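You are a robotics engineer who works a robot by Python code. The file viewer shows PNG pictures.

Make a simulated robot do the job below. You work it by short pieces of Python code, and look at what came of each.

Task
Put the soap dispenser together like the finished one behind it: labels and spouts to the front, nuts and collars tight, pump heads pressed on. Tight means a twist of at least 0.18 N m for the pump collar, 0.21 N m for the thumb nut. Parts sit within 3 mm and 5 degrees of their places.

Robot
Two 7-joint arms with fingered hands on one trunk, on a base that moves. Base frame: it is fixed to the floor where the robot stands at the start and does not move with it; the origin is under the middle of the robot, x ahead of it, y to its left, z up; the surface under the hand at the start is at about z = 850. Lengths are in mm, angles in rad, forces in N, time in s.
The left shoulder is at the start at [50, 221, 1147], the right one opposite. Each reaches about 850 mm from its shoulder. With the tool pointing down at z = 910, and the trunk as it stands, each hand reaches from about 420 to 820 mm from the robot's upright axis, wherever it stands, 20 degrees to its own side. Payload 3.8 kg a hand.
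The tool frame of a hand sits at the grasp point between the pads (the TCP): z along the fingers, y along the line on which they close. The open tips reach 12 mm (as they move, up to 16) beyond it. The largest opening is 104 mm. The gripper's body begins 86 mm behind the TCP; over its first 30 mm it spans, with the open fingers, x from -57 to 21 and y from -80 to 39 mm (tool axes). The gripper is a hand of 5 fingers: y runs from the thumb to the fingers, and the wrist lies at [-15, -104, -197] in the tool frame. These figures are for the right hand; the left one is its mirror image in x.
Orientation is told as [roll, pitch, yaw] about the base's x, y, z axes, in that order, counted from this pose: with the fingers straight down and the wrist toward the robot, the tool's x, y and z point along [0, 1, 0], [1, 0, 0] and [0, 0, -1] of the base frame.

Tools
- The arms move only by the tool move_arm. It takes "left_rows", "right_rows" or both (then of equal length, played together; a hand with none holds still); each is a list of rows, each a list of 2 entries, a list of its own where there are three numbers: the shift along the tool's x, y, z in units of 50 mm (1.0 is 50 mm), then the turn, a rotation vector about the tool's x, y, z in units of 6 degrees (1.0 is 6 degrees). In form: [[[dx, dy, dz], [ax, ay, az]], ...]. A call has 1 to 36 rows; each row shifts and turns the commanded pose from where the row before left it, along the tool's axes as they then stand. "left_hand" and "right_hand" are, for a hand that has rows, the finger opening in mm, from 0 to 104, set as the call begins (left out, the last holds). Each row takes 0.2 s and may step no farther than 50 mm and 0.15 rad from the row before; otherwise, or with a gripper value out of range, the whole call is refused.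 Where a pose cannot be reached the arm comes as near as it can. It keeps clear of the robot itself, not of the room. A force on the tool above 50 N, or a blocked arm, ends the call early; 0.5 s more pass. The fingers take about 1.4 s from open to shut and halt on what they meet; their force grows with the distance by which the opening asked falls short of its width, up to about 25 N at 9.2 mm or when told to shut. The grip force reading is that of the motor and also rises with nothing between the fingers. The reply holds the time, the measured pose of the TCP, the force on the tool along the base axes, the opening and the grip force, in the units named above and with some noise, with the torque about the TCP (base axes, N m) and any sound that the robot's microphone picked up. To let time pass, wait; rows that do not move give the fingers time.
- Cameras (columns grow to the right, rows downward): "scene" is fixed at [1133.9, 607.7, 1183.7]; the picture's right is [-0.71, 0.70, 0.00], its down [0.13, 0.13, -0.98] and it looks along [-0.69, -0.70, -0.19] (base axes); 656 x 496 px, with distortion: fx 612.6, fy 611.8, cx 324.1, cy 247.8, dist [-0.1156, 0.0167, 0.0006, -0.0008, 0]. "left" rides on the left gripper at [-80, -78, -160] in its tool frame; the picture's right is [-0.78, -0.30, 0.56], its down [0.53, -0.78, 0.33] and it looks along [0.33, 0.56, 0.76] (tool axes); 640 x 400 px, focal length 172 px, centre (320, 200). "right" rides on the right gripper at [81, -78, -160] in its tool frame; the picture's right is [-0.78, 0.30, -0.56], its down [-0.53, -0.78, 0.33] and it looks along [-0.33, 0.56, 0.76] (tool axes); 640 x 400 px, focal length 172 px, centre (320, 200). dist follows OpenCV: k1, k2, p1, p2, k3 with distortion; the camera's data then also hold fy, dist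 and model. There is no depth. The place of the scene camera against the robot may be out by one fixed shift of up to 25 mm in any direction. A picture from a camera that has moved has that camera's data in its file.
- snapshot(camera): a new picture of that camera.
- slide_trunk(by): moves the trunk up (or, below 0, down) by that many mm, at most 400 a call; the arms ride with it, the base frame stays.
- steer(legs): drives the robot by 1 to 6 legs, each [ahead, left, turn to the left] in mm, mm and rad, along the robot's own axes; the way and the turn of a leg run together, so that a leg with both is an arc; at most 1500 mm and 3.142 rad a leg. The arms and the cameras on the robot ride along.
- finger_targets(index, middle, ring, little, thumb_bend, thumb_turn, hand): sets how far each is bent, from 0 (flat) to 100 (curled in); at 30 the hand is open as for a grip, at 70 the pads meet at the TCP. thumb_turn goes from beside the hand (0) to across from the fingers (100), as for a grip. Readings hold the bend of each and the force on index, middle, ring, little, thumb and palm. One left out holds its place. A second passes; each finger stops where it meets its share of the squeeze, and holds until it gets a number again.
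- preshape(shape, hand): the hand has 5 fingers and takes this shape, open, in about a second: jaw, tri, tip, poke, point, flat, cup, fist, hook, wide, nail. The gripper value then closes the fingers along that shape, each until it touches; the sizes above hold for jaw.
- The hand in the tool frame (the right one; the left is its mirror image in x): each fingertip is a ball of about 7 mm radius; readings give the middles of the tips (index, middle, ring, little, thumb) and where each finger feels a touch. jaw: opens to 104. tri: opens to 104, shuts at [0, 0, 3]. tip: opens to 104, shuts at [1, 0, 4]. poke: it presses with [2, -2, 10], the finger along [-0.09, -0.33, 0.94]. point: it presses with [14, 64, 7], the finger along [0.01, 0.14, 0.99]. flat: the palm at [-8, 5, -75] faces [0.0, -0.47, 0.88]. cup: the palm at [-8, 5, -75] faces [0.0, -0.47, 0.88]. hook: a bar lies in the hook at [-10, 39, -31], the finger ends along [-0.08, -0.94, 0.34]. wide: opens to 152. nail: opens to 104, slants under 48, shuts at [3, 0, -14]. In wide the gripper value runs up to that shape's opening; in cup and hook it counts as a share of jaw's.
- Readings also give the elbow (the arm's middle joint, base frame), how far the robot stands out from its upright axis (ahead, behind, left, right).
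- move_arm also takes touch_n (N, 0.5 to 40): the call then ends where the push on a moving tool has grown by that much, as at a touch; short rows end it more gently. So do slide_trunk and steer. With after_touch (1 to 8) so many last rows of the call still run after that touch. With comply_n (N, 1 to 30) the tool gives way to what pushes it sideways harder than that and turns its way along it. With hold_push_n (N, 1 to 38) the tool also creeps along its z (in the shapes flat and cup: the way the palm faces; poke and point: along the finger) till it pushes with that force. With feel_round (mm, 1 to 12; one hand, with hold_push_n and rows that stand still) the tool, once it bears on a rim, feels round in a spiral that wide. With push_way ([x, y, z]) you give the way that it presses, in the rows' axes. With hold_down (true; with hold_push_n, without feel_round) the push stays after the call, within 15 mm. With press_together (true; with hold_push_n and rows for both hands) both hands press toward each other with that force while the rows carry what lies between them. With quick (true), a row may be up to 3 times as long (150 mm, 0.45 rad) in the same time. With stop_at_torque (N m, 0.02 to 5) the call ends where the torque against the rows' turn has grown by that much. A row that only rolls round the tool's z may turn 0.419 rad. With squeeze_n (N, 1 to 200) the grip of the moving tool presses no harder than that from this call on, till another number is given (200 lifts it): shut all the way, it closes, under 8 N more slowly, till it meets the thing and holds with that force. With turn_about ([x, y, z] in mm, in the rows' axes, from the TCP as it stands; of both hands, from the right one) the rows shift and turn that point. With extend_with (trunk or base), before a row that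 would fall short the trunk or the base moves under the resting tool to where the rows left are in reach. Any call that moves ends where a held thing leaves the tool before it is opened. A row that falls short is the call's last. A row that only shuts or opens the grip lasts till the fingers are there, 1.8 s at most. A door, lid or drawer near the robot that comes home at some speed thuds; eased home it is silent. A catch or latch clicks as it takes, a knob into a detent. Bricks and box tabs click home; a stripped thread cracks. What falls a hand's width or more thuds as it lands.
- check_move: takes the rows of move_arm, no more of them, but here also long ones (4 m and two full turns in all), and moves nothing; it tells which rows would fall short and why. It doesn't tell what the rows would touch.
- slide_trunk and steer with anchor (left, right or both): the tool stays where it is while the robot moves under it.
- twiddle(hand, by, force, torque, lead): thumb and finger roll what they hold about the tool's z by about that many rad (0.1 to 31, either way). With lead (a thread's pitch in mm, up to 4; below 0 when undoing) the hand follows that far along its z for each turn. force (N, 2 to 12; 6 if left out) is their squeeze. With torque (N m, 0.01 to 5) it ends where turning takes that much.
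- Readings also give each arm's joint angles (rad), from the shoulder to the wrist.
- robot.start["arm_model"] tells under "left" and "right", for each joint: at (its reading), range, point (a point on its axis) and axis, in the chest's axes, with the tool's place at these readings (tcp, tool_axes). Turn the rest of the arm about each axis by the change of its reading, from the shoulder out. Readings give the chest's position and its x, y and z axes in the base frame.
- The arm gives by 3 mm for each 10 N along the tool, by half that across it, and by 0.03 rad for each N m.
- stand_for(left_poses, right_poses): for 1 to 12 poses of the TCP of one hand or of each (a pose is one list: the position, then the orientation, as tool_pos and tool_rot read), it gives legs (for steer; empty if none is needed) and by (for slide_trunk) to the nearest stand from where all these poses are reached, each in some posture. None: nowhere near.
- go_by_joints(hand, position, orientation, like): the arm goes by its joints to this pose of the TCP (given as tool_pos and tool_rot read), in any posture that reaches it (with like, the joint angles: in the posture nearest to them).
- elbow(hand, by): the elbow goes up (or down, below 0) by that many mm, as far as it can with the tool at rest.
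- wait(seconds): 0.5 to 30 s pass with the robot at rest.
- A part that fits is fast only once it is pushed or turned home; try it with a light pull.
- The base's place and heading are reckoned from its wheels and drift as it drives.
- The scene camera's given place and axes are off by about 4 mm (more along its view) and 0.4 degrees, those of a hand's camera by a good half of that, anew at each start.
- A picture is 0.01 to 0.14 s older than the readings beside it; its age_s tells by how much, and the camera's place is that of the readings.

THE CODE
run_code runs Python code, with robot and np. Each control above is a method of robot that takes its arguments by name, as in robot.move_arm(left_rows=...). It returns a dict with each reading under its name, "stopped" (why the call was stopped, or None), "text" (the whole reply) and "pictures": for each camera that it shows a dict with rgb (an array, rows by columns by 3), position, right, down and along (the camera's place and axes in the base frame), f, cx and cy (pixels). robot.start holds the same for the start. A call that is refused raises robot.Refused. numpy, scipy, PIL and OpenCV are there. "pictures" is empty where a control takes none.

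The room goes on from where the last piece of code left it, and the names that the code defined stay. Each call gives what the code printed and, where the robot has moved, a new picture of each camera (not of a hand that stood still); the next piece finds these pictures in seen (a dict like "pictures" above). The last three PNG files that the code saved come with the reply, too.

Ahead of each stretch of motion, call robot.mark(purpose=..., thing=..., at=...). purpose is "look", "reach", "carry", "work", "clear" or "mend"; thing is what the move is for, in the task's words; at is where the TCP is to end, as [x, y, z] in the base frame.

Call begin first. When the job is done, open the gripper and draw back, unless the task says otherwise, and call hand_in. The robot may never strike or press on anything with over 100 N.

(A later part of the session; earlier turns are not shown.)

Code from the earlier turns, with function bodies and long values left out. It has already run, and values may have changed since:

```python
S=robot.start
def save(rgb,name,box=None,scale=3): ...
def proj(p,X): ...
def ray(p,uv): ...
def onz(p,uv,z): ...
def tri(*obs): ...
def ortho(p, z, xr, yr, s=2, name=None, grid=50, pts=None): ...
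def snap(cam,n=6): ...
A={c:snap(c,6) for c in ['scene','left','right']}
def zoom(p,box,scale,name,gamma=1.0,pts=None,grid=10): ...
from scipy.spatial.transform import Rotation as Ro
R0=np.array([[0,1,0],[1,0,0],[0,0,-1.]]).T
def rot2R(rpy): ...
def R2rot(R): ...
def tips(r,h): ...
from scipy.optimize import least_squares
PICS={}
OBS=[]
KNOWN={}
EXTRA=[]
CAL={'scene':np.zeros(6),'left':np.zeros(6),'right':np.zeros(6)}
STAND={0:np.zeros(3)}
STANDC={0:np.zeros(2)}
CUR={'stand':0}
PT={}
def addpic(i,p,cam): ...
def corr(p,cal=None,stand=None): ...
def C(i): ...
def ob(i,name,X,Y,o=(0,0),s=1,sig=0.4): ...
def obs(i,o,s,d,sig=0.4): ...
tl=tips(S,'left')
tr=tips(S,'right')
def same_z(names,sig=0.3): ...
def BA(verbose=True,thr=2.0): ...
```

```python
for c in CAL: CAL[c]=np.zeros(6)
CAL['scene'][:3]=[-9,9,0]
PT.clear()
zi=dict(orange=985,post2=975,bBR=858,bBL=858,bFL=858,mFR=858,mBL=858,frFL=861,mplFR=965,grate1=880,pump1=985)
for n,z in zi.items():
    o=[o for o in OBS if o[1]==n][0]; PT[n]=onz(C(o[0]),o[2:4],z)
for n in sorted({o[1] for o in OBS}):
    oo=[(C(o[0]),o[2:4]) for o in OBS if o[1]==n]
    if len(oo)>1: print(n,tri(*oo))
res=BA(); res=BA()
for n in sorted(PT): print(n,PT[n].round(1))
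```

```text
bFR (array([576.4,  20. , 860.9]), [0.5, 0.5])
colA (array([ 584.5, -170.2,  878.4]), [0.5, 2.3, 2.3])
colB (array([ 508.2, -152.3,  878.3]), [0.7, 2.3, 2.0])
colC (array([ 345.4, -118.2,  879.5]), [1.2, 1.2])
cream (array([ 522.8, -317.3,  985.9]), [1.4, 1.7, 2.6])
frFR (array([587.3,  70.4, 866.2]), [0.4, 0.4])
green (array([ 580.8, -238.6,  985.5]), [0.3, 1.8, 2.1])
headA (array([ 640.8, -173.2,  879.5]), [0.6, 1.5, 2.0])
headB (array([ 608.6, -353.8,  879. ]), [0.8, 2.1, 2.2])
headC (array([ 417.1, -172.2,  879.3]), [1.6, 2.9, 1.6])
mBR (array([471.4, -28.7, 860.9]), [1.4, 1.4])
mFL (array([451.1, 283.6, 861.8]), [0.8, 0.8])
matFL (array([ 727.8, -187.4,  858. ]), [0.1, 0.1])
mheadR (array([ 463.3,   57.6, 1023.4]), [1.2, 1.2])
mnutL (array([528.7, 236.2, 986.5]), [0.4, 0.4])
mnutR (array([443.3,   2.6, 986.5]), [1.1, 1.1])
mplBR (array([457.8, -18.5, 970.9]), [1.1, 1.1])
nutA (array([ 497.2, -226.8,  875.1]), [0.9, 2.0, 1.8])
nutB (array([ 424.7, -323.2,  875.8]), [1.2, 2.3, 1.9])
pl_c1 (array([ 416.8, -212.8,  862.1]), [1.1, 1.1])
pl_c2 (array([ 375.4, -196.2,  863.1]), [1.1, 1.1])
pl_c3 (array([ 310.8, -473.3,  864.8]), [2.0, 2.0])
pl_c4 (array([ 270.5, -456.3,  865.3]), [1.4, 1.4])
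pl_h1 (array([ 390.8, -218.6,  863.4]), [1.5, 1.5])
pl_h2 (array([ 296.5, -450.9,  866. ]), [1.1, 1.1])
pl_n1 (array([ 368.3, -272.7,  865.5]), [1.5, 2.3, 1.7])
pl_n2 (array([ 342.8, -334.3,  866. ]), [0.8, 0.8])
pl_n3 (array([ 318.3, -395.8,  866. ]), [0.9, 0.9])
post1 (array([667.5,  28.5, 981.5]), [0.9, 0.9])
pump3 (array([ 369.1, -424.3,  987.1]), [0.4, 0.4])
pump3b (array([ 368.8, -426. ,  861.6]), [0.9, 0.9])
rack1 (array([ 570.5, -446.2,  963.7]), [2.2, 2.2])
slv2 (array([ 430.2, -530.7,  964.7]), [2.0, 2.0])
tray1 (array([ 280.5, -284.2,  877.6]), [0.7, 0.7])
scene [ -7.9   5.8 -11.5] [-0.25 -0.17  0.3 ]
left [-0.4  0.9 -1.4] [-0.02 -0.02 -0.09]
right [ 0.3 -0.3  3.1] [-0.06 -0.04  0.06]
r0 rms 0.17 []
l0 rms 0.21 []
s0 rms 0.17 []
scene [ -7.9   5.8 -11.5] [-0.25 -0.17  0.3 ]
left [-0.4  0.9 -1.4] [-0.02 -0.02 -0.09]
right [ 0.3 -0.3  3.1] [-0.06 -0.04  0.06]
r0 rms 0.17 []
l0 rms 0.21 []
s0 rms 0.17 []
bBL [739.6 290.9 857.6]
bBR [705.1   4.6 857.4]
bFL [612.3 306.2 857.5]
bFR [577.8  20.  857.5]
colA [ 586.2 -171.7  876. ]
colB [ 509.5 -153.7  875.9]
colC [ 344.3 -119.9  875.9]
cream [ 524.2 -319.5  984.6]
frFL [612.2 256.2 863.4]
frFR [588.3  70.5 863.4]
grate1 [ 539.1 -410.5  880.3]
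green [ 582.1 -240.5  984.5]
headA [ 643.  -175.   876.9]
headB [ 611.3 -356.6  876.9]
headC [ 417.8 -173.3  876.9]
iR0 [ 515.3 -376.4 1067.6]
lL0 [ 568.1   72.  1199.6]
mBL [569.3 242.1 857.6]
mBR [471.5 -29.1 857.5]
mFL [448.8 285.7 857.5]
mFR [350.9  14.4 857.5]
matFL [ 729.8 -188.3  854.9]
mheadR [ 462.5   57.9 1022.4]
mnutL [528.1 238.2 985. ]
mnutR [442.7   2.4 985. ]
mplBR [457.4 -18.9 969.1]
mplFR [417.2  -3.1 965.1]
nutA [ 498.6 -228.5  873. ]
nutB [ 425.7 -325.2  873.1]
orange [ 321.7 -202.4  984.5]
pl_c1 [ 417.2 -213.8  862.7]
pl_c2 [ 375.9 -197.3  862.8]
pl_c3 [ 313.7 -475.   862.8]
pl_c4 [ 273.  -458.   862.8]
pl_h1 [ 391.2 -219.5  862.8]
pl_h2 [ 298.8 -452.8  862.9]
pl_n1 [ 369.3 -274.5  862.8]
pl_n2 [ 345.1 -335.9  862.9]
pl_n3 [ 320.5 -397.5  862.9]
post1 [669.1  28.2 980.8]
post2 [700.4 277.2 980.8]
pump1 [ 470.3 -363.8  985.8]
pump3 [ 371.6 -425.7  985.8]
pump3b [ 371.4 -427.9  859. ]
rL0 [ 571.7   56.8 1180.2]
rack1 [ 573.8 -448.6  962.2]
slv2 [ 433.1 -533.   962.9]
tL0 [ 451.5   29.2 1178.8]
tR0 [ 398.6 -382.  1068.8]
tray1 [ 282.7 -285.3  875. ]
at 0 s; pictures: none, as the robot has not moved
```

```python
def WB():
    o=(PT['post1']+PT['post2'])/2; d=PT['post2']-PT['post1']+(PT['bBL']-PT['bBR'])+(PT['bFL']-PT['bFR']); b=np.r_[d[:2]/np.linalg.norm(d[:2]),0]
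    a=np.array([b[1],-b[0],0]); o=np.r_[o[:2],PT['bBL'][2]]
    return o,np.array([a,b,[0,0,1]]).T
def toW(X): o,R=WB(); return (np.asarray(X)-o)@R
def frW(x): o,R=WB(); return o+np.asarray(x,float)@R.T
def px(o,s,X,Y): return (o[0]+X/s,o[1]+Y/s)
s0=C('s0');l0=C('l0');r0=C('r0')
def vert(p,uv,xy):
    o,d=ray(p,uv); t=((np.asarray(xy[:2])-o[:2])@d[:2])/(d[:2]@d[:2]); return o+t*d
for n in ['bBL','bBR','bFL','bFR','frFL','frFR','post1','post2']: print(n,toW(PT[n]))
f=lambda X,Y:px((235,330),6,X,Y)
b=onz(s0,f(822,730),857.5); t=vert(s0,f(822,612),b); print('sock3 BL',toW(b),toW(t))
for n,q in dict(s3BR=(617,497),s3FR=(845,419),s3iFR=(847,430),s3iBR=(655,505),s3iFL=(1025,525),s3iBL=(825,600),s2BL=(585,475),s2BR=(404,373),s2FR=(628,307),s2FL=(808,402),s1BL=(375,358),s1BR=(224,272),s1FR=(436,211),s1FL=(592,290)).items(): print(n,toW(onz(s0,f(*q),t[2])))
print('frBR',toW(onz(s0,f(540,258),863.4)),'frFL bottom',toW(onz(s0,f(1273,533),857.5)),'inner FL',toW(onz(s0,f(1243,519),863.4)))
print('base bottom',vert(s0,f(986,922),PT['bBL']))
g=lambda X,Y:px((280,180),8,X,Y)
print('frBR l',toW(onz(l0,g(626,323),863.4)),toW(onz(l0,g(245,483),863.4)),toW(onz(l0,g(612,296),857.5)))
# model frame
def MB():
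    o=(PT['mnutR']+PT['mnutL'])/2; d=PT['mnutL']-PT['mnutR']; b=np.r_[d[:2]/np.linalg.norm(d[:2]),0]
    a=np.array([b[1],-b[0],0]); o=np.r_[o[:2],PT['bBL'][2]]
    return o,np.array([a,b,[0,0,1]]).T
def toM(X): o,R=MB(); return (np.asarray(X)-o)@R
def frM(x): o,R=MB(); return o+np.asarray(x,float)@R.T
for n in ['mBL','mFR','mheadR','mplBR','mnutR']: print(n,toM(PT[n]))
h=lambda X,Y:px((340,225),7,X,Y)
def onplane(p,uv,o0,n):
    o,d=ray(p,uv); return o+d*((o0-o)@n)/(d@n)
oM,RM=MB()
for n,q,bb in [('frame',(1190,1003),93.5),('tray top',(1166,938),90),('grate top',(1143,893),86),('grate top',(1143,893),84)]:
    print(n,toM(onplane(s0,h(*q),frM([0,bb,0]),RM[:,1])))
ortho(l0,863,(560,760),(-20,320),4,'a.png',grid=20)
ortho(r0,876,(200,420),(-500,-80),3.5,'b.png',grid=20)
ortho(r0,880,(430,650),(-600,-330),5,'c.png',grid=20);
```

```text
bBL [ 37.75 143.81   0.  ]
bBR [  38.21 -144.48   -0.16]
bFL [-90.49 143.63  -0.08]
bFR [ -90.1  -144.71   -0.04]
frFL [-84.5   93.95   5.8 ]
frFR [-85.74 -93.3    5.8 ]
post1 [  -0.42 -125.48  123.18]
post2 [  0.42 125.48 123.18]
sock3 BL [25.29 90.91 -0.07] [25.54 90.69 22.13]
s3BR [25.85 35.71 22.13]
s3FR [-27.92  36.94  22.13]
s3iFR [-25.03  40.72  22.13]
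s3iBR [22.49 42.38 22.13]
s3iFL [-23.62  89.23  22.13]
s3iBL [22.34 87.83 22.13]
s2BL [24.91 25.18 22.13]
s2BR [ 25.26 -31.18  22.13]
s2FR [-28.69 -29.23  22.13]
s2FL [-27.44  26.98  22.13]
s1BL [ 25.7  -40.35  22.13]
s1BR [ 25.98 -94.52  22.13]
s1FR [-28.23 -94.76  22.13]
s1FL [-28.31 -40.5   22.13]
frBR [-53.7  -91.35   5.83] frFL bottom [-89.19  90.12  -0.07] inner FL [-80.13  90.41   5.83]
base bottom [739.54 290.98 851.56]
frBR l [-38.96 -94.13   5.83] [-37.07  87.11   5.83] [-24.38 -90.72  -0.07]
mBL [ 37.39 143.14   0.01]
mFR [ -90.43 -145.35   -0.04]
mheadR [ -0.23 -66.49 164.82]
mplBR [  21.08 -140.42  111.53]
mnutR [  -0.   -125.45  127.43]
frame [-84.8   93.5    6.37]
tray top [-80.79  90.    19.17]
grate top [-77.85  86.    27.48]
grate top [-79.63  84.    26.5 ]
at 0 s; pictures: a.png, b.png, c.png
```

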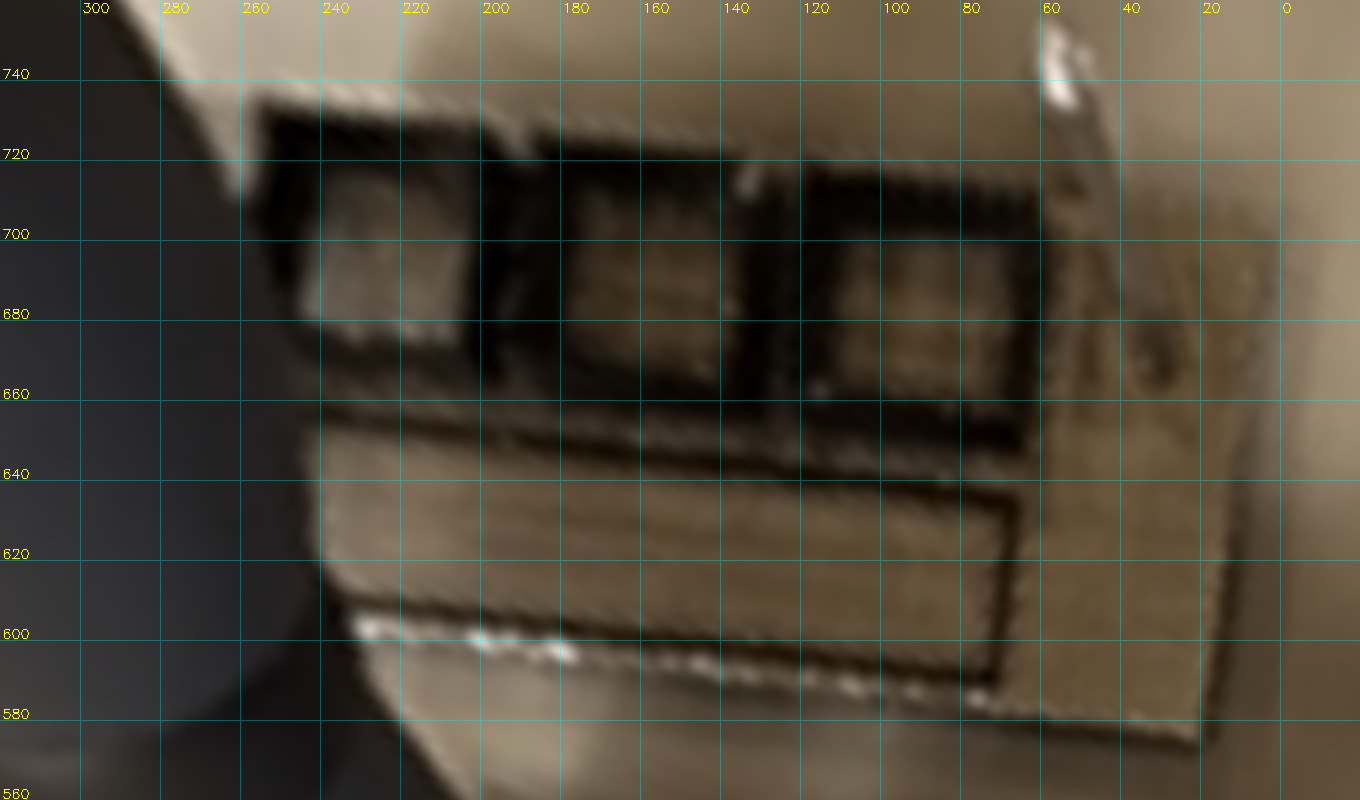

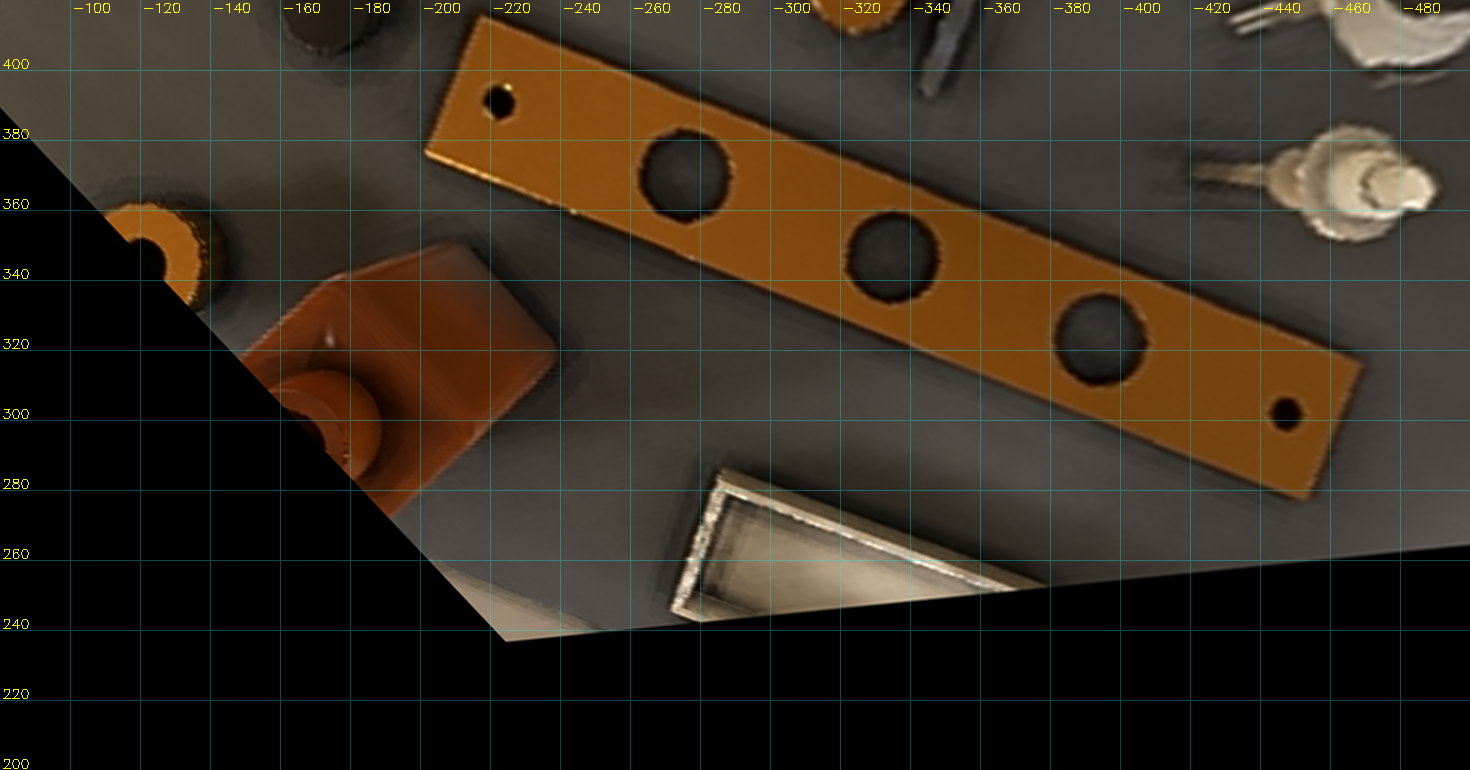

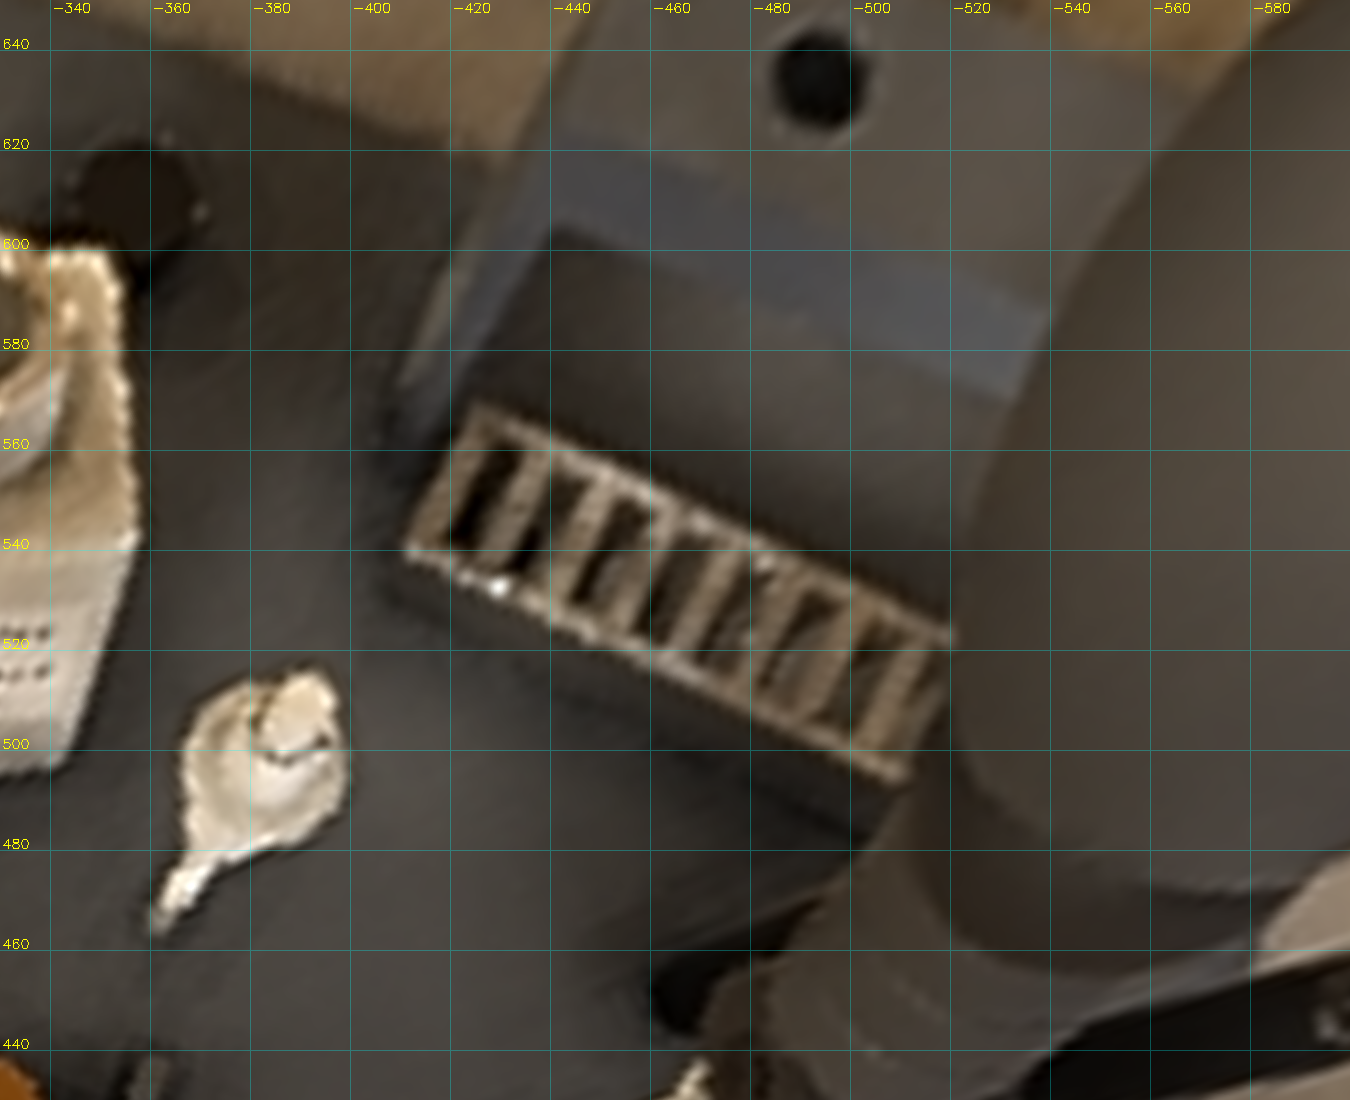

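```python
AM={h:{k:np.array(v,float) for k,v in S['arm_model'][h].items()} for h in ['left','right']}
def chest(r): return np.array(r['chest position'],float),np.array(r['chest axes'],float).T
def fk(h,q,ch):
    m=AM[h]; R=np.eye(3); t=np.zeros(3); pts=[];ax=[]
    for i in range(7):
        a=m['axis'][i]/np.linalg.norm(m['axis'][i]); p=m['point'][i]
        pts.append(R@p+t); ax.append(R@a)
        th=q[i]-m['at'][i]; K=np.array([[0,-a[2],a[1]],[a[2],0,-a[0]],[-a[1],a[0],0]])
        Ri=np.eye(3)+np.sin(th)*K+(1-np.cos(th))*K@K
        t=R@(p-Ri@p)+t; R=R@Ri
    cp,cR=ch
    return cR@(R@m['tcp']+t)+cp, cR@R@m['tool_axes'].T, np.array(pts)@cR.T+cp, np.array(ax)@cR.T
def ik(h,pos,R,ch,q0,it=150,w=0.02):
    m=AM[h]; q=np.array(q0,float); lo,hi=m['range'].T; mid=(lo+hi)/2
    for k in range(it):
        p,Rc,pts,ax=fk(h,q,ch)
        e=np.r_[(pos-p)/300,Ro.from_matrix(R@Rc.T).as_rotvec()]
        J=np.vstack([np.cross(ax,p-pts).T/300,ax.T])
        Ji=J.T@np.linalg.inv(J@J.T+1e-3*np.eye(6))
        g=-((q-mid)/(hi-lo)*2)**5*w*5
        dq=Ji@e+(np.eye(7)-Ji@J)@g*(k<it-15)
        n=np.abs(dq).max()
        if n>0.25: dq*=0.25/n
        q=np.clip(q+dq,lo,hi)
    p,Rc,pts,ax=fk(h,q,ch)
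    return q,np.linalg.norm(pos-p),np.degrees(Ro.from_matrix(R@Rc.T).magnitude()),pts,np.minimum(q-lo,hi-q)
def Ry(yaw,tilt=0,roll=0):
    # yaw in deg; tilt>0: wrist more upright (tool z points back toward the robot)
    return Ro.from_euler('z',yaw,degrees=True).as_matrix()@Ro.from_euler('y',tilt,degrees=True).as_matrix()@Ro.from_euler('x',roll,degrees=True).as_matrix()@R0
print(fk('right',S['right_joint angles'],chest(S))[:3], Ry(0,10)[:,2])
TU=np.array([0.9336,-0.358,0]);TV=np.array([0.358,0.9336,0])
def uv(X): return np.array([np.dot(X,TU),np.dot(X,TV),X[2]])
def xy(u,v,z): return u*TU+v*TV+np.array([0,0,z])
def chest_at(u,v,head,dz=0):
    cp,cR=chest(S); Z=Ro.from_euler('z',head,degrees=True).as_matrix()
    return Z@(cp-[5.3,4.2,0])+xy(u,v,dz), Z@cR
KP=dict(slv2=([433,-533,945],-40,0),slv1=([452,-470,945],-40,0),post1s=([669,28,1075],0,0),post2s=([700,277,1075],20,0),
 tray=([235,-360,870],-21,0),trayP=([610,160,872],-7,10),grate=(xy(612,-315,872),-21,0),drag=(xy(600,-320,880),-1,-10),grateP=([623,160,878],-7,5),
 orange=([322,-202,945],-45,0),orangeb=([322,-202,945],45,0),sock3=([693,218,945],-7,0),green=([582,-240,945],56,0),cream=([524,-320,945],4,0),
 plate=([345,-336,862],-21.6,0),plateP=([685,153,970],-7,0),nut2=([700,277,980],20,0),colC=([344,-120,868],0,0),headB=([611,-357,870],-60,0),headA=([643,-175,870],90,0),headC=([418,-173,870],0,0),head3=([693,218,1040],-7,0),pump3=([372,-426,970],-30,0))
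for st in [(0,150,0,0),(0,200,0,0),(0,250,0,0),(0,200,0,80),(0,150,-10,0)]:
    ch=chest_at(*st); out=[]
    for k,(p,y,t) in KP.items():
        q,e,er,pts,mg=ik('right',np.array(p,float),Ry(y,t),ch,S['right_joint angles'],80)
        out.append(f"{k}:{'X%d'%e if e>2 or er>1 else 'ok'}/{mg.min():.2f}j{mg.argmin()+1}/e{q[3]:.1f}/z{pts[3][2]:.0f}")
    print(st,' '.join(out),'\n')
```

```text
(array([ 456.43, -383.58, 1069.85]), array([[ 0.,  1., -0.],
       [ 1., -0.,  0.],
       [ 0., -0., -1.]]), array([[  49.83, -153.1 , 1146.68],
       [  49.83, -222.1 , 1146.67],
       [  50.78, -308.99, 1135.54],
       [  79.64, -513.07, 1122.2 ],
       [ 175.67, -494.42, 1170.35],
       [ 352.33, -398.72, 1267.2 ],
       [ 385.39, -398.67, 1223.24]])) [-0.17  0.   -0.98]
(0, 150, 0, 0) slv2:ok/0.60j6/e1.7/z1013 slv1:ok/0.56j6/e1.9/z1016 post1s:X9/0.00j2/e1.5/z1271 post2s:X294/0.00j2/e1.2/z1219 tray:ok/0.05j4/e2.5/z926 trayP:X165/0.00j1/e1.6/z1207 grate:ok/0.78j6/e1.6/z988 drag:ok/0.78j6/e1.5/z969 grateP:X168/0.00j1/e1.6/z1207 orange:X146/0.00j4/e2.5/z999 orangeb:ok/0.02j4/e2.5/z982 sock3:X266/0.00j1/e1.4/z1211 green:ok/0.60j6/e1.5/z1066 cream:ok/0.62j4/e1.9/z1050 plate:ok/0.11j4/e2.4/z923 plateP:X178/0.00j1/e1.4/z1212 nut2:X293/0.00j1/e1.3/z1212 colC:X144/0.00j4/e2.5/z948 headB:ok/0.35j2/e1.5/z1233 headA:X54/0.00j1/e0.8/z1193 headC:ok/0.00j4/e2.5/z971 head3:X260/0.00j1/e1.3/z1215 pump3:ok/0.36j4/e2.1/z991 

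(0, 200, 0, 0) slv2:ok/0.63j6/e1.5/z1017 slv1:ok/0.59j6/e1.7/z1011 post1s:ok/0.09j2/e1.6/z1290 post2s:X224/0.00j2/e1.3/z1223 tray:ok/0.21j4/e2.3/z927 trayP:X96/0.00j1/e1.7/z1206 grate:ok/0.78j6/e1.4/z996 drag:ok/0.75j6/e1.3/z984 grateP:X98/0.00j1/e1.7/z1206 orange:X133/0.00j4/e2.5/z969 orangeb:ok/0.13j4/e2.4/z985 sock3:X196/0.00j1/e1.5/z1210 green:ok/0.57j6/e1.4/z1074 cream:ok/0.70j4/e1.8/z1035 plate:ok/0.23j4/e2.3/z923 plateP:X102/0.00j1/e1.5/z1211 nut2:X223/0.00j1/e1.4/z1212 colC:X123/0.00j4/e2.5/z940 headB:ok/0.57j6/e1.5/z1043 headA:ok/0.34j6/e0.8/z1069 headC:ok/0.03j4/e2.5/z947 head3:X188/0.00j1/e1.4/z1215 pump3:ok/0.46j6/e2.0/z989 

(0, 250, 0, 0) slv2:ok/0.67j6/e1.3/z1028 slv1:ok/0.61j6/e1.6/z1012 post1s:ok/0.22j2/e1.7/z1292 post2s:X151/0.00j2/e1.4/z1227 tray:ok/0.38j4/e2.1/z932 trayP:X23/0.00j1/e1.8/z1205 grate:ok/0.80j6/e1.2/z1011 drag:ok/0.72j6/e1.0/z1008 grateP:X24/0.00j1/e1.8/z1205 orange:X94/0.00j4/e2.5/z960 orangeb:ok/0.25j4/e2.3/z991 sock3:X123/0.00j1/e1.5/z1210 green:ok/0.53j6/e1.3/z1081 cream:ok/0.68j6/e1.7/z1030 plate:ok/0.36j4/e2.2/z926 plateP:X26/0.00j2/e1.6/z1219 nut2:X149/0.00j1/e1.5/z1212 colC:X80/0.00j4/e2.5/z934 headB:ok/0.66j6/e1.4/z1053 headA:ok/0.30j6/e0.7/z1074 headC:ok/0.10j4/e2.4/z938 head3:X113/0.00j2/e1.5/z1217 pump3:ok/0.47j6/e1.9/z991 

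(0, 200, 0, 80) slv2:ok/0.76j6/e1.5/z1060 slv1:ok/0.72j6/e1.7/z1051 post1s:ok/0.09j2/e1.7/z1350 post2s:X221/0.00j1/e1.4/z1293 tray:ok/0.32j4/e2.2/z993 trayP:X147/0.00j1/e1.6/z1282 grate:ok/0.93j6/e1.3/z1049 drag:ok/0.86j6/e1.2/z1041 grateP:X149/0.00j1/e1.7/z1282 orange:X123/0.00j4/e2.5/z1014 orangeb:ok/0.17j4/e2.3/z1041 sock3:X225/0.00j1/e1.5/z1286 green:ok/0.66j6/e1.4/z1117 cream:ok/0.74j4/e1.8/z1076 plate:ok/0.34j4/e2.2/z985 plateP:X130/0.00j1/e1.5/z1286 nut2:X243/0.00j1/e1.4/z1288 colC:X42/0.00j4/e2.5/z1021 headB:ok/0.70j6/e1.4/z1085 headA:ok/0.41j6/e0.5/z1123 headC:ok/0.16j4/e2.4/z1003 head3:X193/0.00j1/e1.4/z1291 pump3:ok/0.51j4/e2.0/z1028 

(0, 150, -10, 0) slv2:ok/0.81j6/e1.6/z1083 slv1:ok/0.77j4/e1.7/z1109 post1s:X122/0.00j2/e1.4/z1228 post2s:X381/0.00j2/e1.3/z1221 tray:ok/0.07j4/e2.4/z926 trayP:X257/0.00j1/e1.6/z1209 grate:ok/0.95j6/e1.5/z1037 drag:ok/0.92j6/e1.4/z998 grateP:X262/0.00j1/e1.6/z1209 orange:X86/0.00j4/e2.5/z1086 orangeb:ok/0.11j4/e2.4/z1010 sock3:X358/0.00j1/e1.4/z1212 green:ok/0.09j1/e1.3/z1204 cream:ok/0.60j2/e1.8/z1231 plate:ok/0.18j4/e2.3/z949 plateP:X280/0.00j1/e1.4/z1213 nut2:X383/0.00j1/e1.4/z1213 colC:X76/0.00j4/e2.5/z1014 headB:ok/0.11j2/e1.3/z1217 headA:X112/0.00j1/e0.7/z1198 headC:ok/0.12j4/e2.4/z1046 head3:X351/0.00j1/e1.4/z1216 pump3:ok/0.44j4/e2.1/z1027
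at 0 s; pictures: none, as the robot has not moved
```

```python
def ik(h,pos,R,ch,q0,w=0.02,stay=0.0):
    m=AM[h]; lo,hi=m['range'].T; mid=(lo+hi)/2; q0=np.clip(np.array(q0,float),lo+1e-3,hi-1e-3)
    def f(q):
        p,Rc,pts,ax=fk(h,q,ch); s=(q-mid)/(hi-lo)*2
        return np.r_[(p-pos)/300,Ro.from_matrix(Rc@R.T).as_rotvec(),w*s**3,stay*(q-q0)]
    def J(q):
        p,Rc,pts,ax=fk(h,q,ch); s=(q-mid)/(hi-lo)*2
        return np.vstack([np.cross(ax,p-pts).T/300,ax.T,np.diag(w*3*s**2*2/(hi-lo)),stay*np.eye(7)])
    q=least_squares(f,q0,J,bounds=(lo,hi),max_nfev=40).x
    p,Rc,pts,ax=fk(h,q,ch)
    return q,np.linalg.norm(pos-p),np.degrees(Ro.from_matrix(R@Rc.T).magnitude()),pts,np.minimum(q-lo,hi-q)
SEED=[1.1,0.6,-0.7,1.6,1.2,-1.4,0.6]
for st in [(0,150,0,0),(0,200,0,0),(0,250,0,0),(0,200,0,100)]:
    ch=chest_at(*st); out=[]
    for k,(p,y,t) in KP.items():
        q,e,er,pts,mg=ik('right',np.array(p,float),Ry(y,t),ch,SEED)
        out.append(f"{k}:{'X%d'%e if e>2 or er>1 else 'ok'}/{mg.min():.2f}j{mg.argmin()+1}/e{q[3]:.1f}/z{pts[3][2]:.0f}")
    print(st,' '.join(out),'\n')
def pose(p,y,t=0): return list(map(float,p))+list(map(float,R2rot(Ry(y,t))))
sel=['slv2','post2s','tray','trayP','grate','orange','sock3','plate','nut2','colC','head3','green']
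r=robot.stand_for(right_poses=[pose(*KP[k]) for k in sel]); print(r['text'])
```

```text
(0, 150, 0, 0) slv2:ok/0.64j6/e1.7/z1024 slv1:ok/0.60j6/e1.9/z1027 post1s:ok/0.63j6/e1.5/z1202 post2s:ok/0.17j2/e0.6/z1203 tray:X7/0.00j2/e2.4/z1339 trayP:ok/0.63j6/e1.4/z1113 grate:ok/0.82j6/e1.6/z1001 drag:ok/0.82j6/e1.5/z978 grateP:ok/0.63j6/e1.5/z1109 orange:X67/0.00j4/e2.5/z1261 orangeb:ok/0.02j4/e2.5/z985 sock3:ok/0.37j2/e1.0/z1136 green:ok/0.71j6/e1.5/z1096 cream:ok/0.62j4/e1.9/z1067 plate:ok/0.11j4/e2.4/z926 plateP:ok/0.61j2/e1.3/z1155 nut2:ok/0.25j2/e0.8/z1150 colC:X61/0.00j4/e2.5/z1181 headB:ok/0.59j6/e1.5/z1081 headA:ok/0.45j6/e0.8/z1082 headC:ok/0.00j4/e2.5/z980 head3:ok/0.34j2/e0.9/z1195 pump3:ok/0.37j4/e2.1/z996 

(0, 200, 0, 0) slv2:ok/0.67j6/e1.5/z1028 slv1:ok/0.62j6/e1.7/z1022 post1s:ok/0.62j6/e1.6/z1195 post2s:ok/0.44j2/e1.0/z1200 tray:ok/0.21j4/e2.3/z930 trayP:ok/0.63j6/e1.6/z1115 grate:ok/0.83j6/e1.4/z1009 drag:ok/0.80j6/e1.3/z994 grateP:ok/0.63j6/e1.6/z1110 orange:X62/0.00j4/e2.5/z1215 orangeb:ok/0.13j4/e2.4/z988 sock3:ok/0.57j2/e1.3/z1140 green:ok/0.66j6/e1.4/z1100 cream:ok/0.70j4/e1.8/z1049 plate:ok/0.23j4/e2.3/z927 plateP:ok/0.64j6/e1.5/z1157 nut2:ok/0.48j2/e1.1/z1143 colC:X54/0.00j4/e2.5/z1239 headB:ok/0.65j6/e1.5/z1080 headA:ok/0.41j6/e0.8/z1085 headC:ok/0.03j4/e2.5/z951 head3:ok/0.56j2/e1.2/z1203 pump3:ok/0.48j6/e2.0/z994 

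(0, 250, 0, 0) slv2:ok/0.71j6/e1.3/z1038 slv1:ok/0.65j6/e1.6/z1023 post1s:ok/0.61j6/e1.7/z1183 post2s:ok/0.64j2/e1.3/z1199 tray:ok/0.38j4/e2.1/z935 trayP:ok/0.63j6/e1.8/z1113 grate:ok/0.85j6/e1.2/z1024 drag:ok/0.78j6/e1.0/z1018 grateP:ok/0.62j6/e1.8/z1108 orange:X48/0.00j4/e2.5/z1186 orangeb:ok/0.25j4/e2.3/z994 sock3:ok/0.63j6/e1.5/z1144 green:ok/0.61j6/e1.3/z1104 cream:ok/0.72j6/e1.7/z1042 plate:ok/0.36j4/e2.2/z930 plateP:ok/0.63j6/e1.6/z1156 nut2:ok/0.67j2/e1.3/z1139 colC:X38/0.00j4/e2.5/z1277 headB:ok/0.73j6/e1.4/z1082 headA:ok/0.36j6/e0.7/z1090 headC:ok/0.10j4/e2.4/z941 head3:ok/0.59j6/e1.4/z1208 pump3:ok/0.49j6/e1.9/z997 

(0, 200, 0, 100) slv2:ok/0.84j6/e1.4/z1082 slv1:ok/0.78j6/e1.7/z1073 post1s:ok/0.72j6/e1.7/z1237 post2s:ok/0.48j2/e1.1/z1240 tray:ok/0.36j4/e2.2/z1393 trayP:ok/0.68j6/e1.5/z1130 grate:ok/1.00j6/e1.2/z1073 drag:ok/0.91j6/e1.1/z1062 grateP:ok/0.68j6/e1.5/z1122 orange:X52/0.00j4/e2.5/z1320 orangeb:ok/0.19j4/e2.3/z1058 sock3:ok/0.55j2/e1.2/z1165 green:ok/0.76j6/e1.3/z1148 cream:ok/0.76j4/e1.8/z1105 plate:ok/0.38j4/e2.1/z1381 plateP:ok/0.69j6/e1.4/z1180 nut2:ok/0.47j2/e1.1/z1180 colC:X9/0.00j4/e2.5/z1294 headB:ok/0.81j6/e1.4/z1136 headA:ok/0.40j4/e0.4/z1146 headC:ok/0.20j4/e2.3/z1288 head3:ok/0.57j2/e1.3/z1237 pump3:ok/0.53j4/e2.0/z1044 

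legs: [[0.0, 150.0, 0.0], [0.0, 0.0, 0.524]]
by: 200.0
at 0 s; pictures: scene
```

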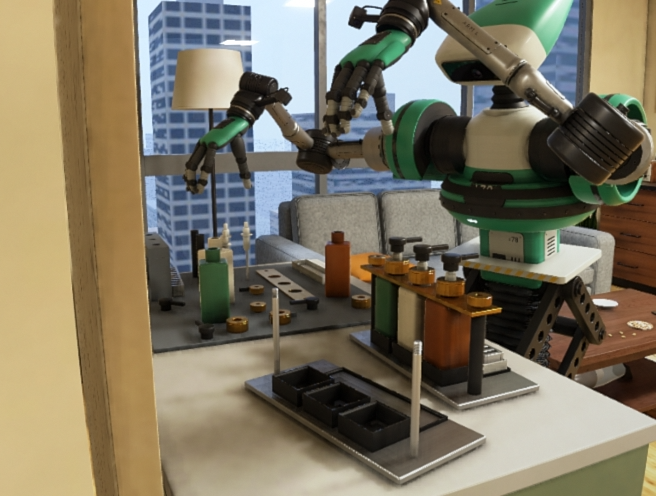

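```python
KP.update(slv2=([433,-533,950],-15,0),slv1=([452,-470,950],10,0),colC=([344,-120,868],45,0),headC=([418,-173,870],0,0),headC2=([418,-173,870],70,0),orangen=([322,-202,975],0,0),drag=(xy(600,-325,880),0,-12),pump3=([372,-426,970],-20,0),headA=([643,-175,870],0,0))
for st in [(-10,235,0,100),(-30,235,0,100),(-30,235,-8,100),(-30,260,-8,100),(-30,220,8,100),(-20,235,0,150)]:
    ch=chest_at(*st); out=[]
    for k,(p,y,t) in KP.items():
        q,e,er,pts,mg=ik('right',np.array(p,float),Ry(y,t),ch,SEED)
        if mg.min()<0.6 or e>2: out.append(f"{k}:{'X%d'%e if e>2 or er>1 else 'ok'}/{mg.min():.2f}j{mg.argmin()+1}/e{q[3]:.1f}/z{pts[3][2]:.0f}")
    print(st,' '.join(out),'\n')
for p,y in [([640,480,950],-90),([640,480,950],-70),([660,480,950],-80)]:
    q,e,er,pts,mg=ik('left',np.array(p,float),Ry(y,0),chest_at(-20,235,0,100),S['left_joint angles'],stay=0.003); print(q,e,er,mg.min(),pts[3])
```

```text
(-10, 235, 0, 100) tray:ok/0.39j2/e2.0/z1387 orange:X35/0.00j4/e2.5/z1343 orangeb:ok/0.30j4/e2.2/z1064 plate:ok/0.49j4/e2.0/z1321 nut2:ok/0.59j2/e1.2/z1173 colC:ok/0.24j4/e2.3/z1341 headC:ok/0.26j4/e2.2/z1302 headC2:ok/0.57j5/e1.8/z1250 orangen:X2/0.00j4/e2.5/z1035 

(-30, 235, 0, 100) post2s:ok/0.58j2/e1.1/z1234 tray:ok/0.41j2/e2.0/z1384 orange:X22/0.00j4/e2.5/z1336 orangeb:ok/0.36j4/e2.2/z1066 plate:ok/0.54j4/e2.0/z1317 nut2:ok/0.57j2/e1.1/z1175 colC:ok/0.29j4/e2.2/z1337 headC:ok/0.32j4/e2.2/z1294 headC2:ok/0.57j5/e1.7/z1242 orangen:ok/0.04j4/e2.5/z1035 

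(-30, 235, -8, 100) post2s:ok/0.33j2/e0.9/z1243 tray:ok/0.47j2/e2.0/z1369 drag:ok/0.51j4/e0.5/z1110 orange:X6/0.00j4/e2.5/z1308 orangeb:ok/0.41j4/e2.1/z1082 sock3:ok/0.41j2/e1.0/z1166 plate:ok/0.58j4/e1.9/z1299 nut2:ok/0.32j2/e0.9/z1189 colC:ok/0.35j4/e2.2/z1263 headC:ok/0.40j4/e2.1/z1236 head3:ok/0.44j2/e1.1/z1229 orangen:ok/0.08j4/e2.4/z1045 

(-30, 260, -8, 100) post2s:ok/0.44j2/e1.0/z1239 tray:ok/0.60j4/e1.9/z1010 grate:ok/0.57j4/e0.6/z1120 drag:X5/0.20j4/e0.2/z1149 orange:ok/0.00j4/e2.5/z1320 orangeb:ok/0.46j4/e2.1/z1084 sock3:ok/0.51j2/e1.1/z1162 nut2:ok/0.42j2/e1.0/z1182 colC:ok/0.39j4/e2.1/z1268 headC:ok/0.42j4/e2.1/z1255 head3:ok/0.54j2/e1.2/z1228 orangen:ok/0.14j4/e2.4/z1045 

(-30, 220, 8, 100) tray:ok/0.41j2/e2.0/z1382 orange:X37/0.00j4/e2.5/z1366 orangeb:ok/0.22j2/e2.2/z1404 plate:ok/0.42j2/e2.0/z1379 colC:ok/0.23j4/e2.3/z1036 headC:ok/0.25j4/e2.3/z1320 headC2:ok/0.52j5/e1.8/z1260 orangen:X3/0.00j4/e2.5/z1035 

(-20, 235, 0, 150) post2s:ok/0.59j2/e1.2/z1252 tray:ok/0.57j2/e1.9/z1391 drag:ok/0.43j4/e0.5/z1146 orange:X5/0.00j4/e2.5/z1375 orangeb:ok/0.40j4/e2.1/z1102 plate:ok/0.53j5/e1.9/z1376 nut2:ok/0.55j2/e1.1/z1195 colC:ok/0.38j4/e2.1/z1343 headC:ok/0.41j4/e2.1/z1312 orangen:ok/0.08j4/e2.4/z1425 

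[ 1.25  0.73 -1.02  1.01  1.8  -1.47 -1.42] 0.03268744740018556 0.011001848021869555 0.5409733966567412 [ 327.43  617.68 1156.55]
[ 1.09  0.83 -0.87  1.26  1.66 -1.27 -1.02] 0.01553963236462817 0.005646493729145425 0.7337515719860761 [ 294.63  643.18 1138.38]
[ 1.22  0.7  -0.94  0.99  1.72 -1.39 -1.28] 0.02570078681756661 0.008826914223238969 0.6124007048950866 [ 328.43  613.02 1150.23]
at 0 s; pictures: none, as the robot has not moved
```

```python
from scipy.spatial.transform import Slerp
LAST={'r':S}; CMD={}
def meas(h,r=None):
    r=r or LAST['r']; return np.array(r[h+'_tool_pos'],float),rot2R(r[h+'_tool_rot'])
def sync(h=None):
    for k in ([h] if h else ['left','right']): CMD[k]=meas(k)
sync()
def ypr(R):
    e=np.degrees(R2rot(R)); return np.array([e[2],e[1],e[0]])
def show(r,h='right',full=False):
    p,R=meas(h,r)
    print(f"t={r['t']} {h} pos {p} yaw/tilt/roll {ypr(R)} F {r[h+'_force']} T {r[h+'_torque']} open {r[h+'_opening']} grip {r[h+'_grasp_force']} ff {r[h+'_finger forces']} elbow {r[h+'_elbow']} stopped={r['stopped']}")
    known=set(S.keys())
    ex={k:v for k,v in r.items() if k not in known}
    if ex: print('   ',ex)
    if full: print('    tips',r[h+'_fingertips'],'q',r[h+'_joint angles'],'bend',r[h+'_bend'],'chest',r['chest position'])
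def took(r):
    LAST['r']=r; return r
def plan(p0,Ra,wps,vmax=40,blend=40,ease=True,wmax=0.13,vend=None):
    # wps: list of (pos,R or None); returns list of poses along a corner-rounded path
    P=[np.array(p0,float)];Rs=[Ra]
    for w in wps:
        P.append(np.array(w[0],float)); Rs.append(Rs[-1] if w[1] is None else w[1])
    n=len(P)
    rel=[Ro.from_matrix(Rs[i].T@Rs[i+1]).as_rotvec() for i in range(n-1)]
    Rs=[Ro.from_matrix(x) for x in Rs]
    def at(s):
        i=min(int(s),n-2); f=s-i
        return P[i]*(1-f)+P[i+1]*f, Rs[i]*Ro.from_rotvec(rel[i]*f)
    L=[np.linalg.norm(P[i+1]-P[i]) for i in range(n-1)]
    ss=np.linspace(0,n-1,200*(n-1)+1); pos=np.array([at(s)[0] for s in ss])
    for i in range(1,n-1):
        b=blend[i-1] if hasattr(blend,'__len__') else blend
        if L[i-1]<1e-6 or L[i]<1e-6 or b<=0: continue
        f0=min(b/L[i-1],0.5 if i>1 else 1.0); f1=min(b/L[i],0.5 if i<n-2 else 1.0)
        m=(ss>=i-f0)&(ss<=i+f1); s=ss[m]
        t=np.where(s<i,0.5*(s-(i-f0))/f0,0.5+0.5*(s-i)/f1)[:,None]
        pos[m]=(1-t)**2*at(i-f0)[0]+2*t*(1-t)*P[i]+t**2*at(i+f1)[0]
    dp=np.linalg.norm(np.diff(pos,axis=0),axis=1)
    dr=np.array([np.linalg.norm(rel[min(int((a+b)/2),n-2)])*(b-a) for a,b in zip(ss[:-1],ss[1:])])
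    cost=np.maximum(dp/vmax,dr/wmax)+1e-9; c=np.r_[0,np.cumsum(cost)]; T=c[-1]
    if ease:
        N=max(1,int(np.ceil(T)))
        while True:
            k=np.arange(N); w=np.minimum(1,np.minimum((k+1)*0.4,(N-k)*0.3))
            if w.sum()>=T or N>200: break
            N+=1
    else:
        N=max(1,int(np.ceil(T-1e-6))); w=np.ones(N)
    cs=np.cumsum(w)/w.sum()*T; out=[]
    for x in cs:
        s=np.interp(x,c,ss); out.append((np.array([np.interp(s,ss,pos[:,j]) for j in range(3)]),at(s)[1].as_matrix()))
    return out
def torows(p,R,poses):
    rows=[]
    for q,Q in poses:
        rows.append([list(map(float,R.T@(q-p)/50)),list(map(float,np.degrees(Ro.from_matrix(R.T@Q).as_rotvec())/6))]); p,R=q,Q
    return rows
Z0=[[0,0,0],[0,0,0]]
def go(wps,h='right',hand=None,vmax=40,blend=40,ease=True,still=0,pre=0,check=False,quiet=False,**kw):
    p,R=CMD[h]; poses=plan(p,R,wps,vmax,blend,ease) if wps else []
    rows=[Z0]*pre+torows(p,R,poses)+[Z0]*still
    if check:
        print(len(rows),robot.check_move(**{h+'_rows':rows})['text']); return poses
    a={h+'_rows':rows}
    if hand is not None: a[h+'_hand']=hand
    r=took(robot.move_arm(**a,**kw))
    if r['stopped'] or kw.get('hold_push_n') or kw.get('comply_n'): sync(h)
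    elif poses: CMD[h]=poses[-1]
    if not quiet:
        show(r,h); print('    cmd-meas',(CMD[h][0]-meas(h)[0]).round(1),np.degrees(Ro.from_matrix(CMD[h][1]@meas(h)[1].T).as_rotvec()).round(2),'rows',len(rows))
    return r
def mark(purpose,thing,at): robot.mark(purpose=purpose,thing=thing,at=[float(round(x,1)) for x in at])
mark('reach','spacer sleeve (take the stand from which all parts and places are in reach)',[513,-158,1171])
r=took(robot.steer(legs=[[55,224,0]])); print(r['text'])
r=took(robot.slide_trunk(by=100)); print(r['text']); sync()
```

```text
t: 2.4
left_tool_pos: [566.8, 256.6, 1181.1]
left_tool_rot: [-0.001, 0.003, -0.001]
left_force: [0.5, -0.4, -1.0]
left_torque: [0.02, 0.01, 0.0]
left_opening: 103.7
left_grasp_force: 0.1
left_shape: jaw
left_bend: [30.0, 30.0, 30.0, 30.0, 30.0, 97.0]
left_finger forces: [0.1, 0.0, 0.0, 0.1, 0.1, 0.0]
left_fingertips: [[-5.7, 57.5, 2.6], [11.6, 58.9, 3.6], [27.9, 60.7, 0.4], [42.6, 57.5, -18.7], [0.0, -59.4, 2.4]]
left_joint angles: [1.728, 0.311, -0.888, 1.67, 0.958, -2.009, 1.009]
left_elbow: [389.0, 512.2, 1169.9]
right_tool_pos: [513.5, -155.1, 1069.5]
right_tool_rot: [0.001, 0.0, -0.002]
right_force: [-0.5, -0.5, -0.5]
right_torque: [0.0, 0.0, 0.0]
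right_opening: 103.7
right_grasp_force: 0.0
right_shape: jaw
right_bend: [30.0, 30.0, 30.0, 30.0, 30.0, 97.0]
right_finger forces: [0.0, 0.1, 0.0, 0.1, 0.0, 0.0]
right_fingertips: [[5.5, 57.7, 3.4], [-10.6, 59.3, 3.5], [-27.8, 58.9, -0.2], [-43.0, 57.3, -19.0], [-0.3, -58.9, 2.0]]
right_joint angles: [0.225, 1.445, 0.358, 2.063, 1.377, -1.44, 0.45]
right_elbow: [137.9, -285.9, 1124.3]
trunk travel left (down, up): [-225.0, 231.0]
robot x, y, heading: [54.1, 231.7, -0.003]
stands out: [587.0, 363.0, 361.0, 581.0]
chest position: [67.2, 227.5, 1151.1]
chest axes: [[0.99, -0.0008, -0.1409], [0.0009, 1.0, 0.0009], [0.1409, -0.0011, 0.99]]
t: 4.2
left_tool_pos: [566.9, 257.9, 1279.1]
left_tool_rot: [0.0, 0.007, 0.001]
left_force: [-0.6, 0.1, 0.2]
left_torque: [0.02, 0.04, 0.01]
left_opening: 103.7
left_grasp_force: 0.0
left_shape: jaw
left_bend: [30.0, 30.0, 30.0, 30.0, 30.0, 97.0]
left_finger forces: [0.0, 0.0, 0.0, 0.0, 0.0, 0.0]
left_fingertips: [[-5.7, 57.5, 2.6], [11.6, 58.9, 3.6], [27.9, 60.7, 0.4], [42.6, 57.5, -18.7], [0.0, -59.4, 2.4]]
left_joint angles: [1.56, 0.237, -0.808, 1.578, 0.815, -2.011, 0.894]
left_elbow: [366.8, 496.5, 1254.3]
right_tool_pos: [512.8, -154.6, 1168.8]
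right_tool_rot: [0.0, -0.002, -0.001]
right_force: [-0.4, 0.3, 0.2]
right_torque: [-0.02, -0.01, 0.03]
right_opening: 103.6
right_grasp_force: 0.0
right_shape: jaw
right_bend: [30.0, 30.0, 30.0, 30.0, 30.0, 97.0]
right_finger forces: [0.1, 0.1, 0.0, 0.1, 0.0, 0.0]
right_fingertips: [[5.5, 57.7, 3.4], [-10.6, 59.3, 3.5], [-27.8, 58.9, -0.2], [-43.0, 57.3, -19.0], [-0.3, -58.9, 2.0]]
right_joint angles: [0.141, 1.744, 0.15, 1.983, 1.545, -1.138, 0.476]
right_elbow: [101.6, -279.2, 1311.0]
trunk travel left (down, up): [-325.0, 131.0]
robot x, y, heading: [54.1, 231.6, -0.003]
stands out: [588.0, 363.0, 354.0, 578.0]
chest position: [39.3, 227.5, 1253.4]
chest axes: [[0.9989, -0.0009, -0.0474], [0.0009, 1.0, 0.0001], [0.0474, -0.0002, 0.9989]]
at 4 s; pictures: scene, right, left
```

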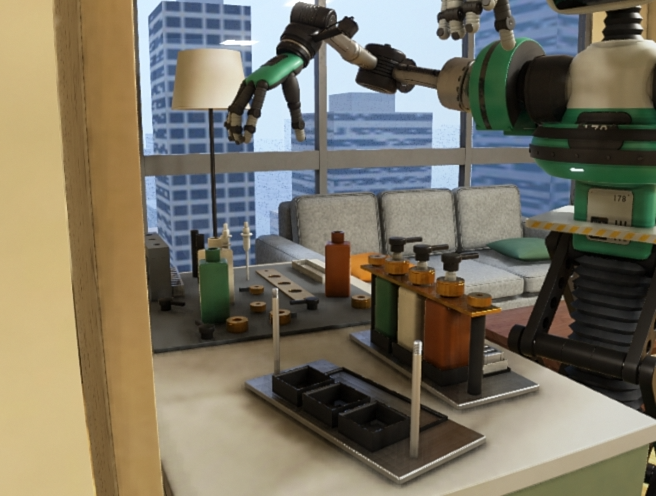

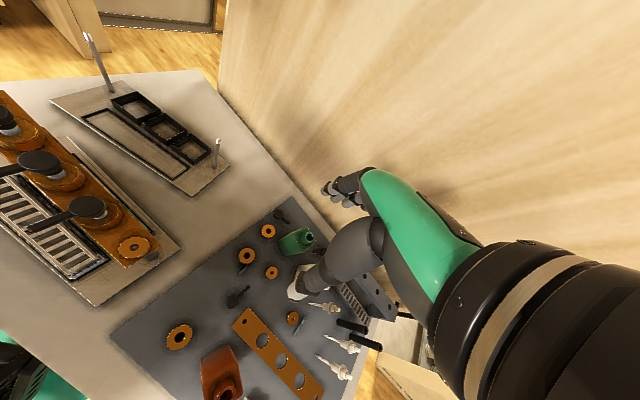

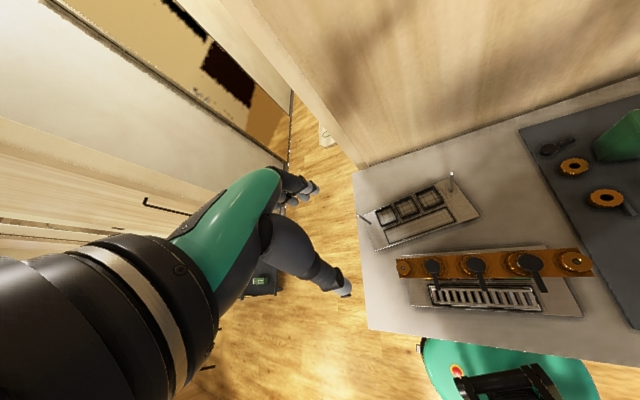

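```python
STAND[1]=np.zeros(3); STANDC[1]=np.array([54.,231.]); CUR['stand']=1
NP={'n':0}
def shot(cams=('scene','right'),n=4):
    NP['n']+=1; ids=[]
    for c in cams:
        i=c[0]+str(NP['n']); p=addpic(i,snap(c,n),c); p['r']=LAST['r']; ids.append(i)
    print('pics',ids); return ids
shot(('scene','right','left'))
def pp(i,names): return proj(C(i),np.array([PT[n] for n in names]))
alln=[n for n in PT if n not in KNOWN]
zoom(C('r1'),(0,20,240,320),5,'a.png',0.8,pts=pp('r1',alln))
zoom(C('r1'),(150,190,400,400),6,'b.png',0.8,pts=pp('r1',alln))
zoom(C('l1'),(340,120,640,340),5,'c.png',0.8,pts=pp('l1',alln));
```

```text
pics ['s1', 'r1', 'l1']
at 4 s; pictures: a.png, b.png, c.png
```

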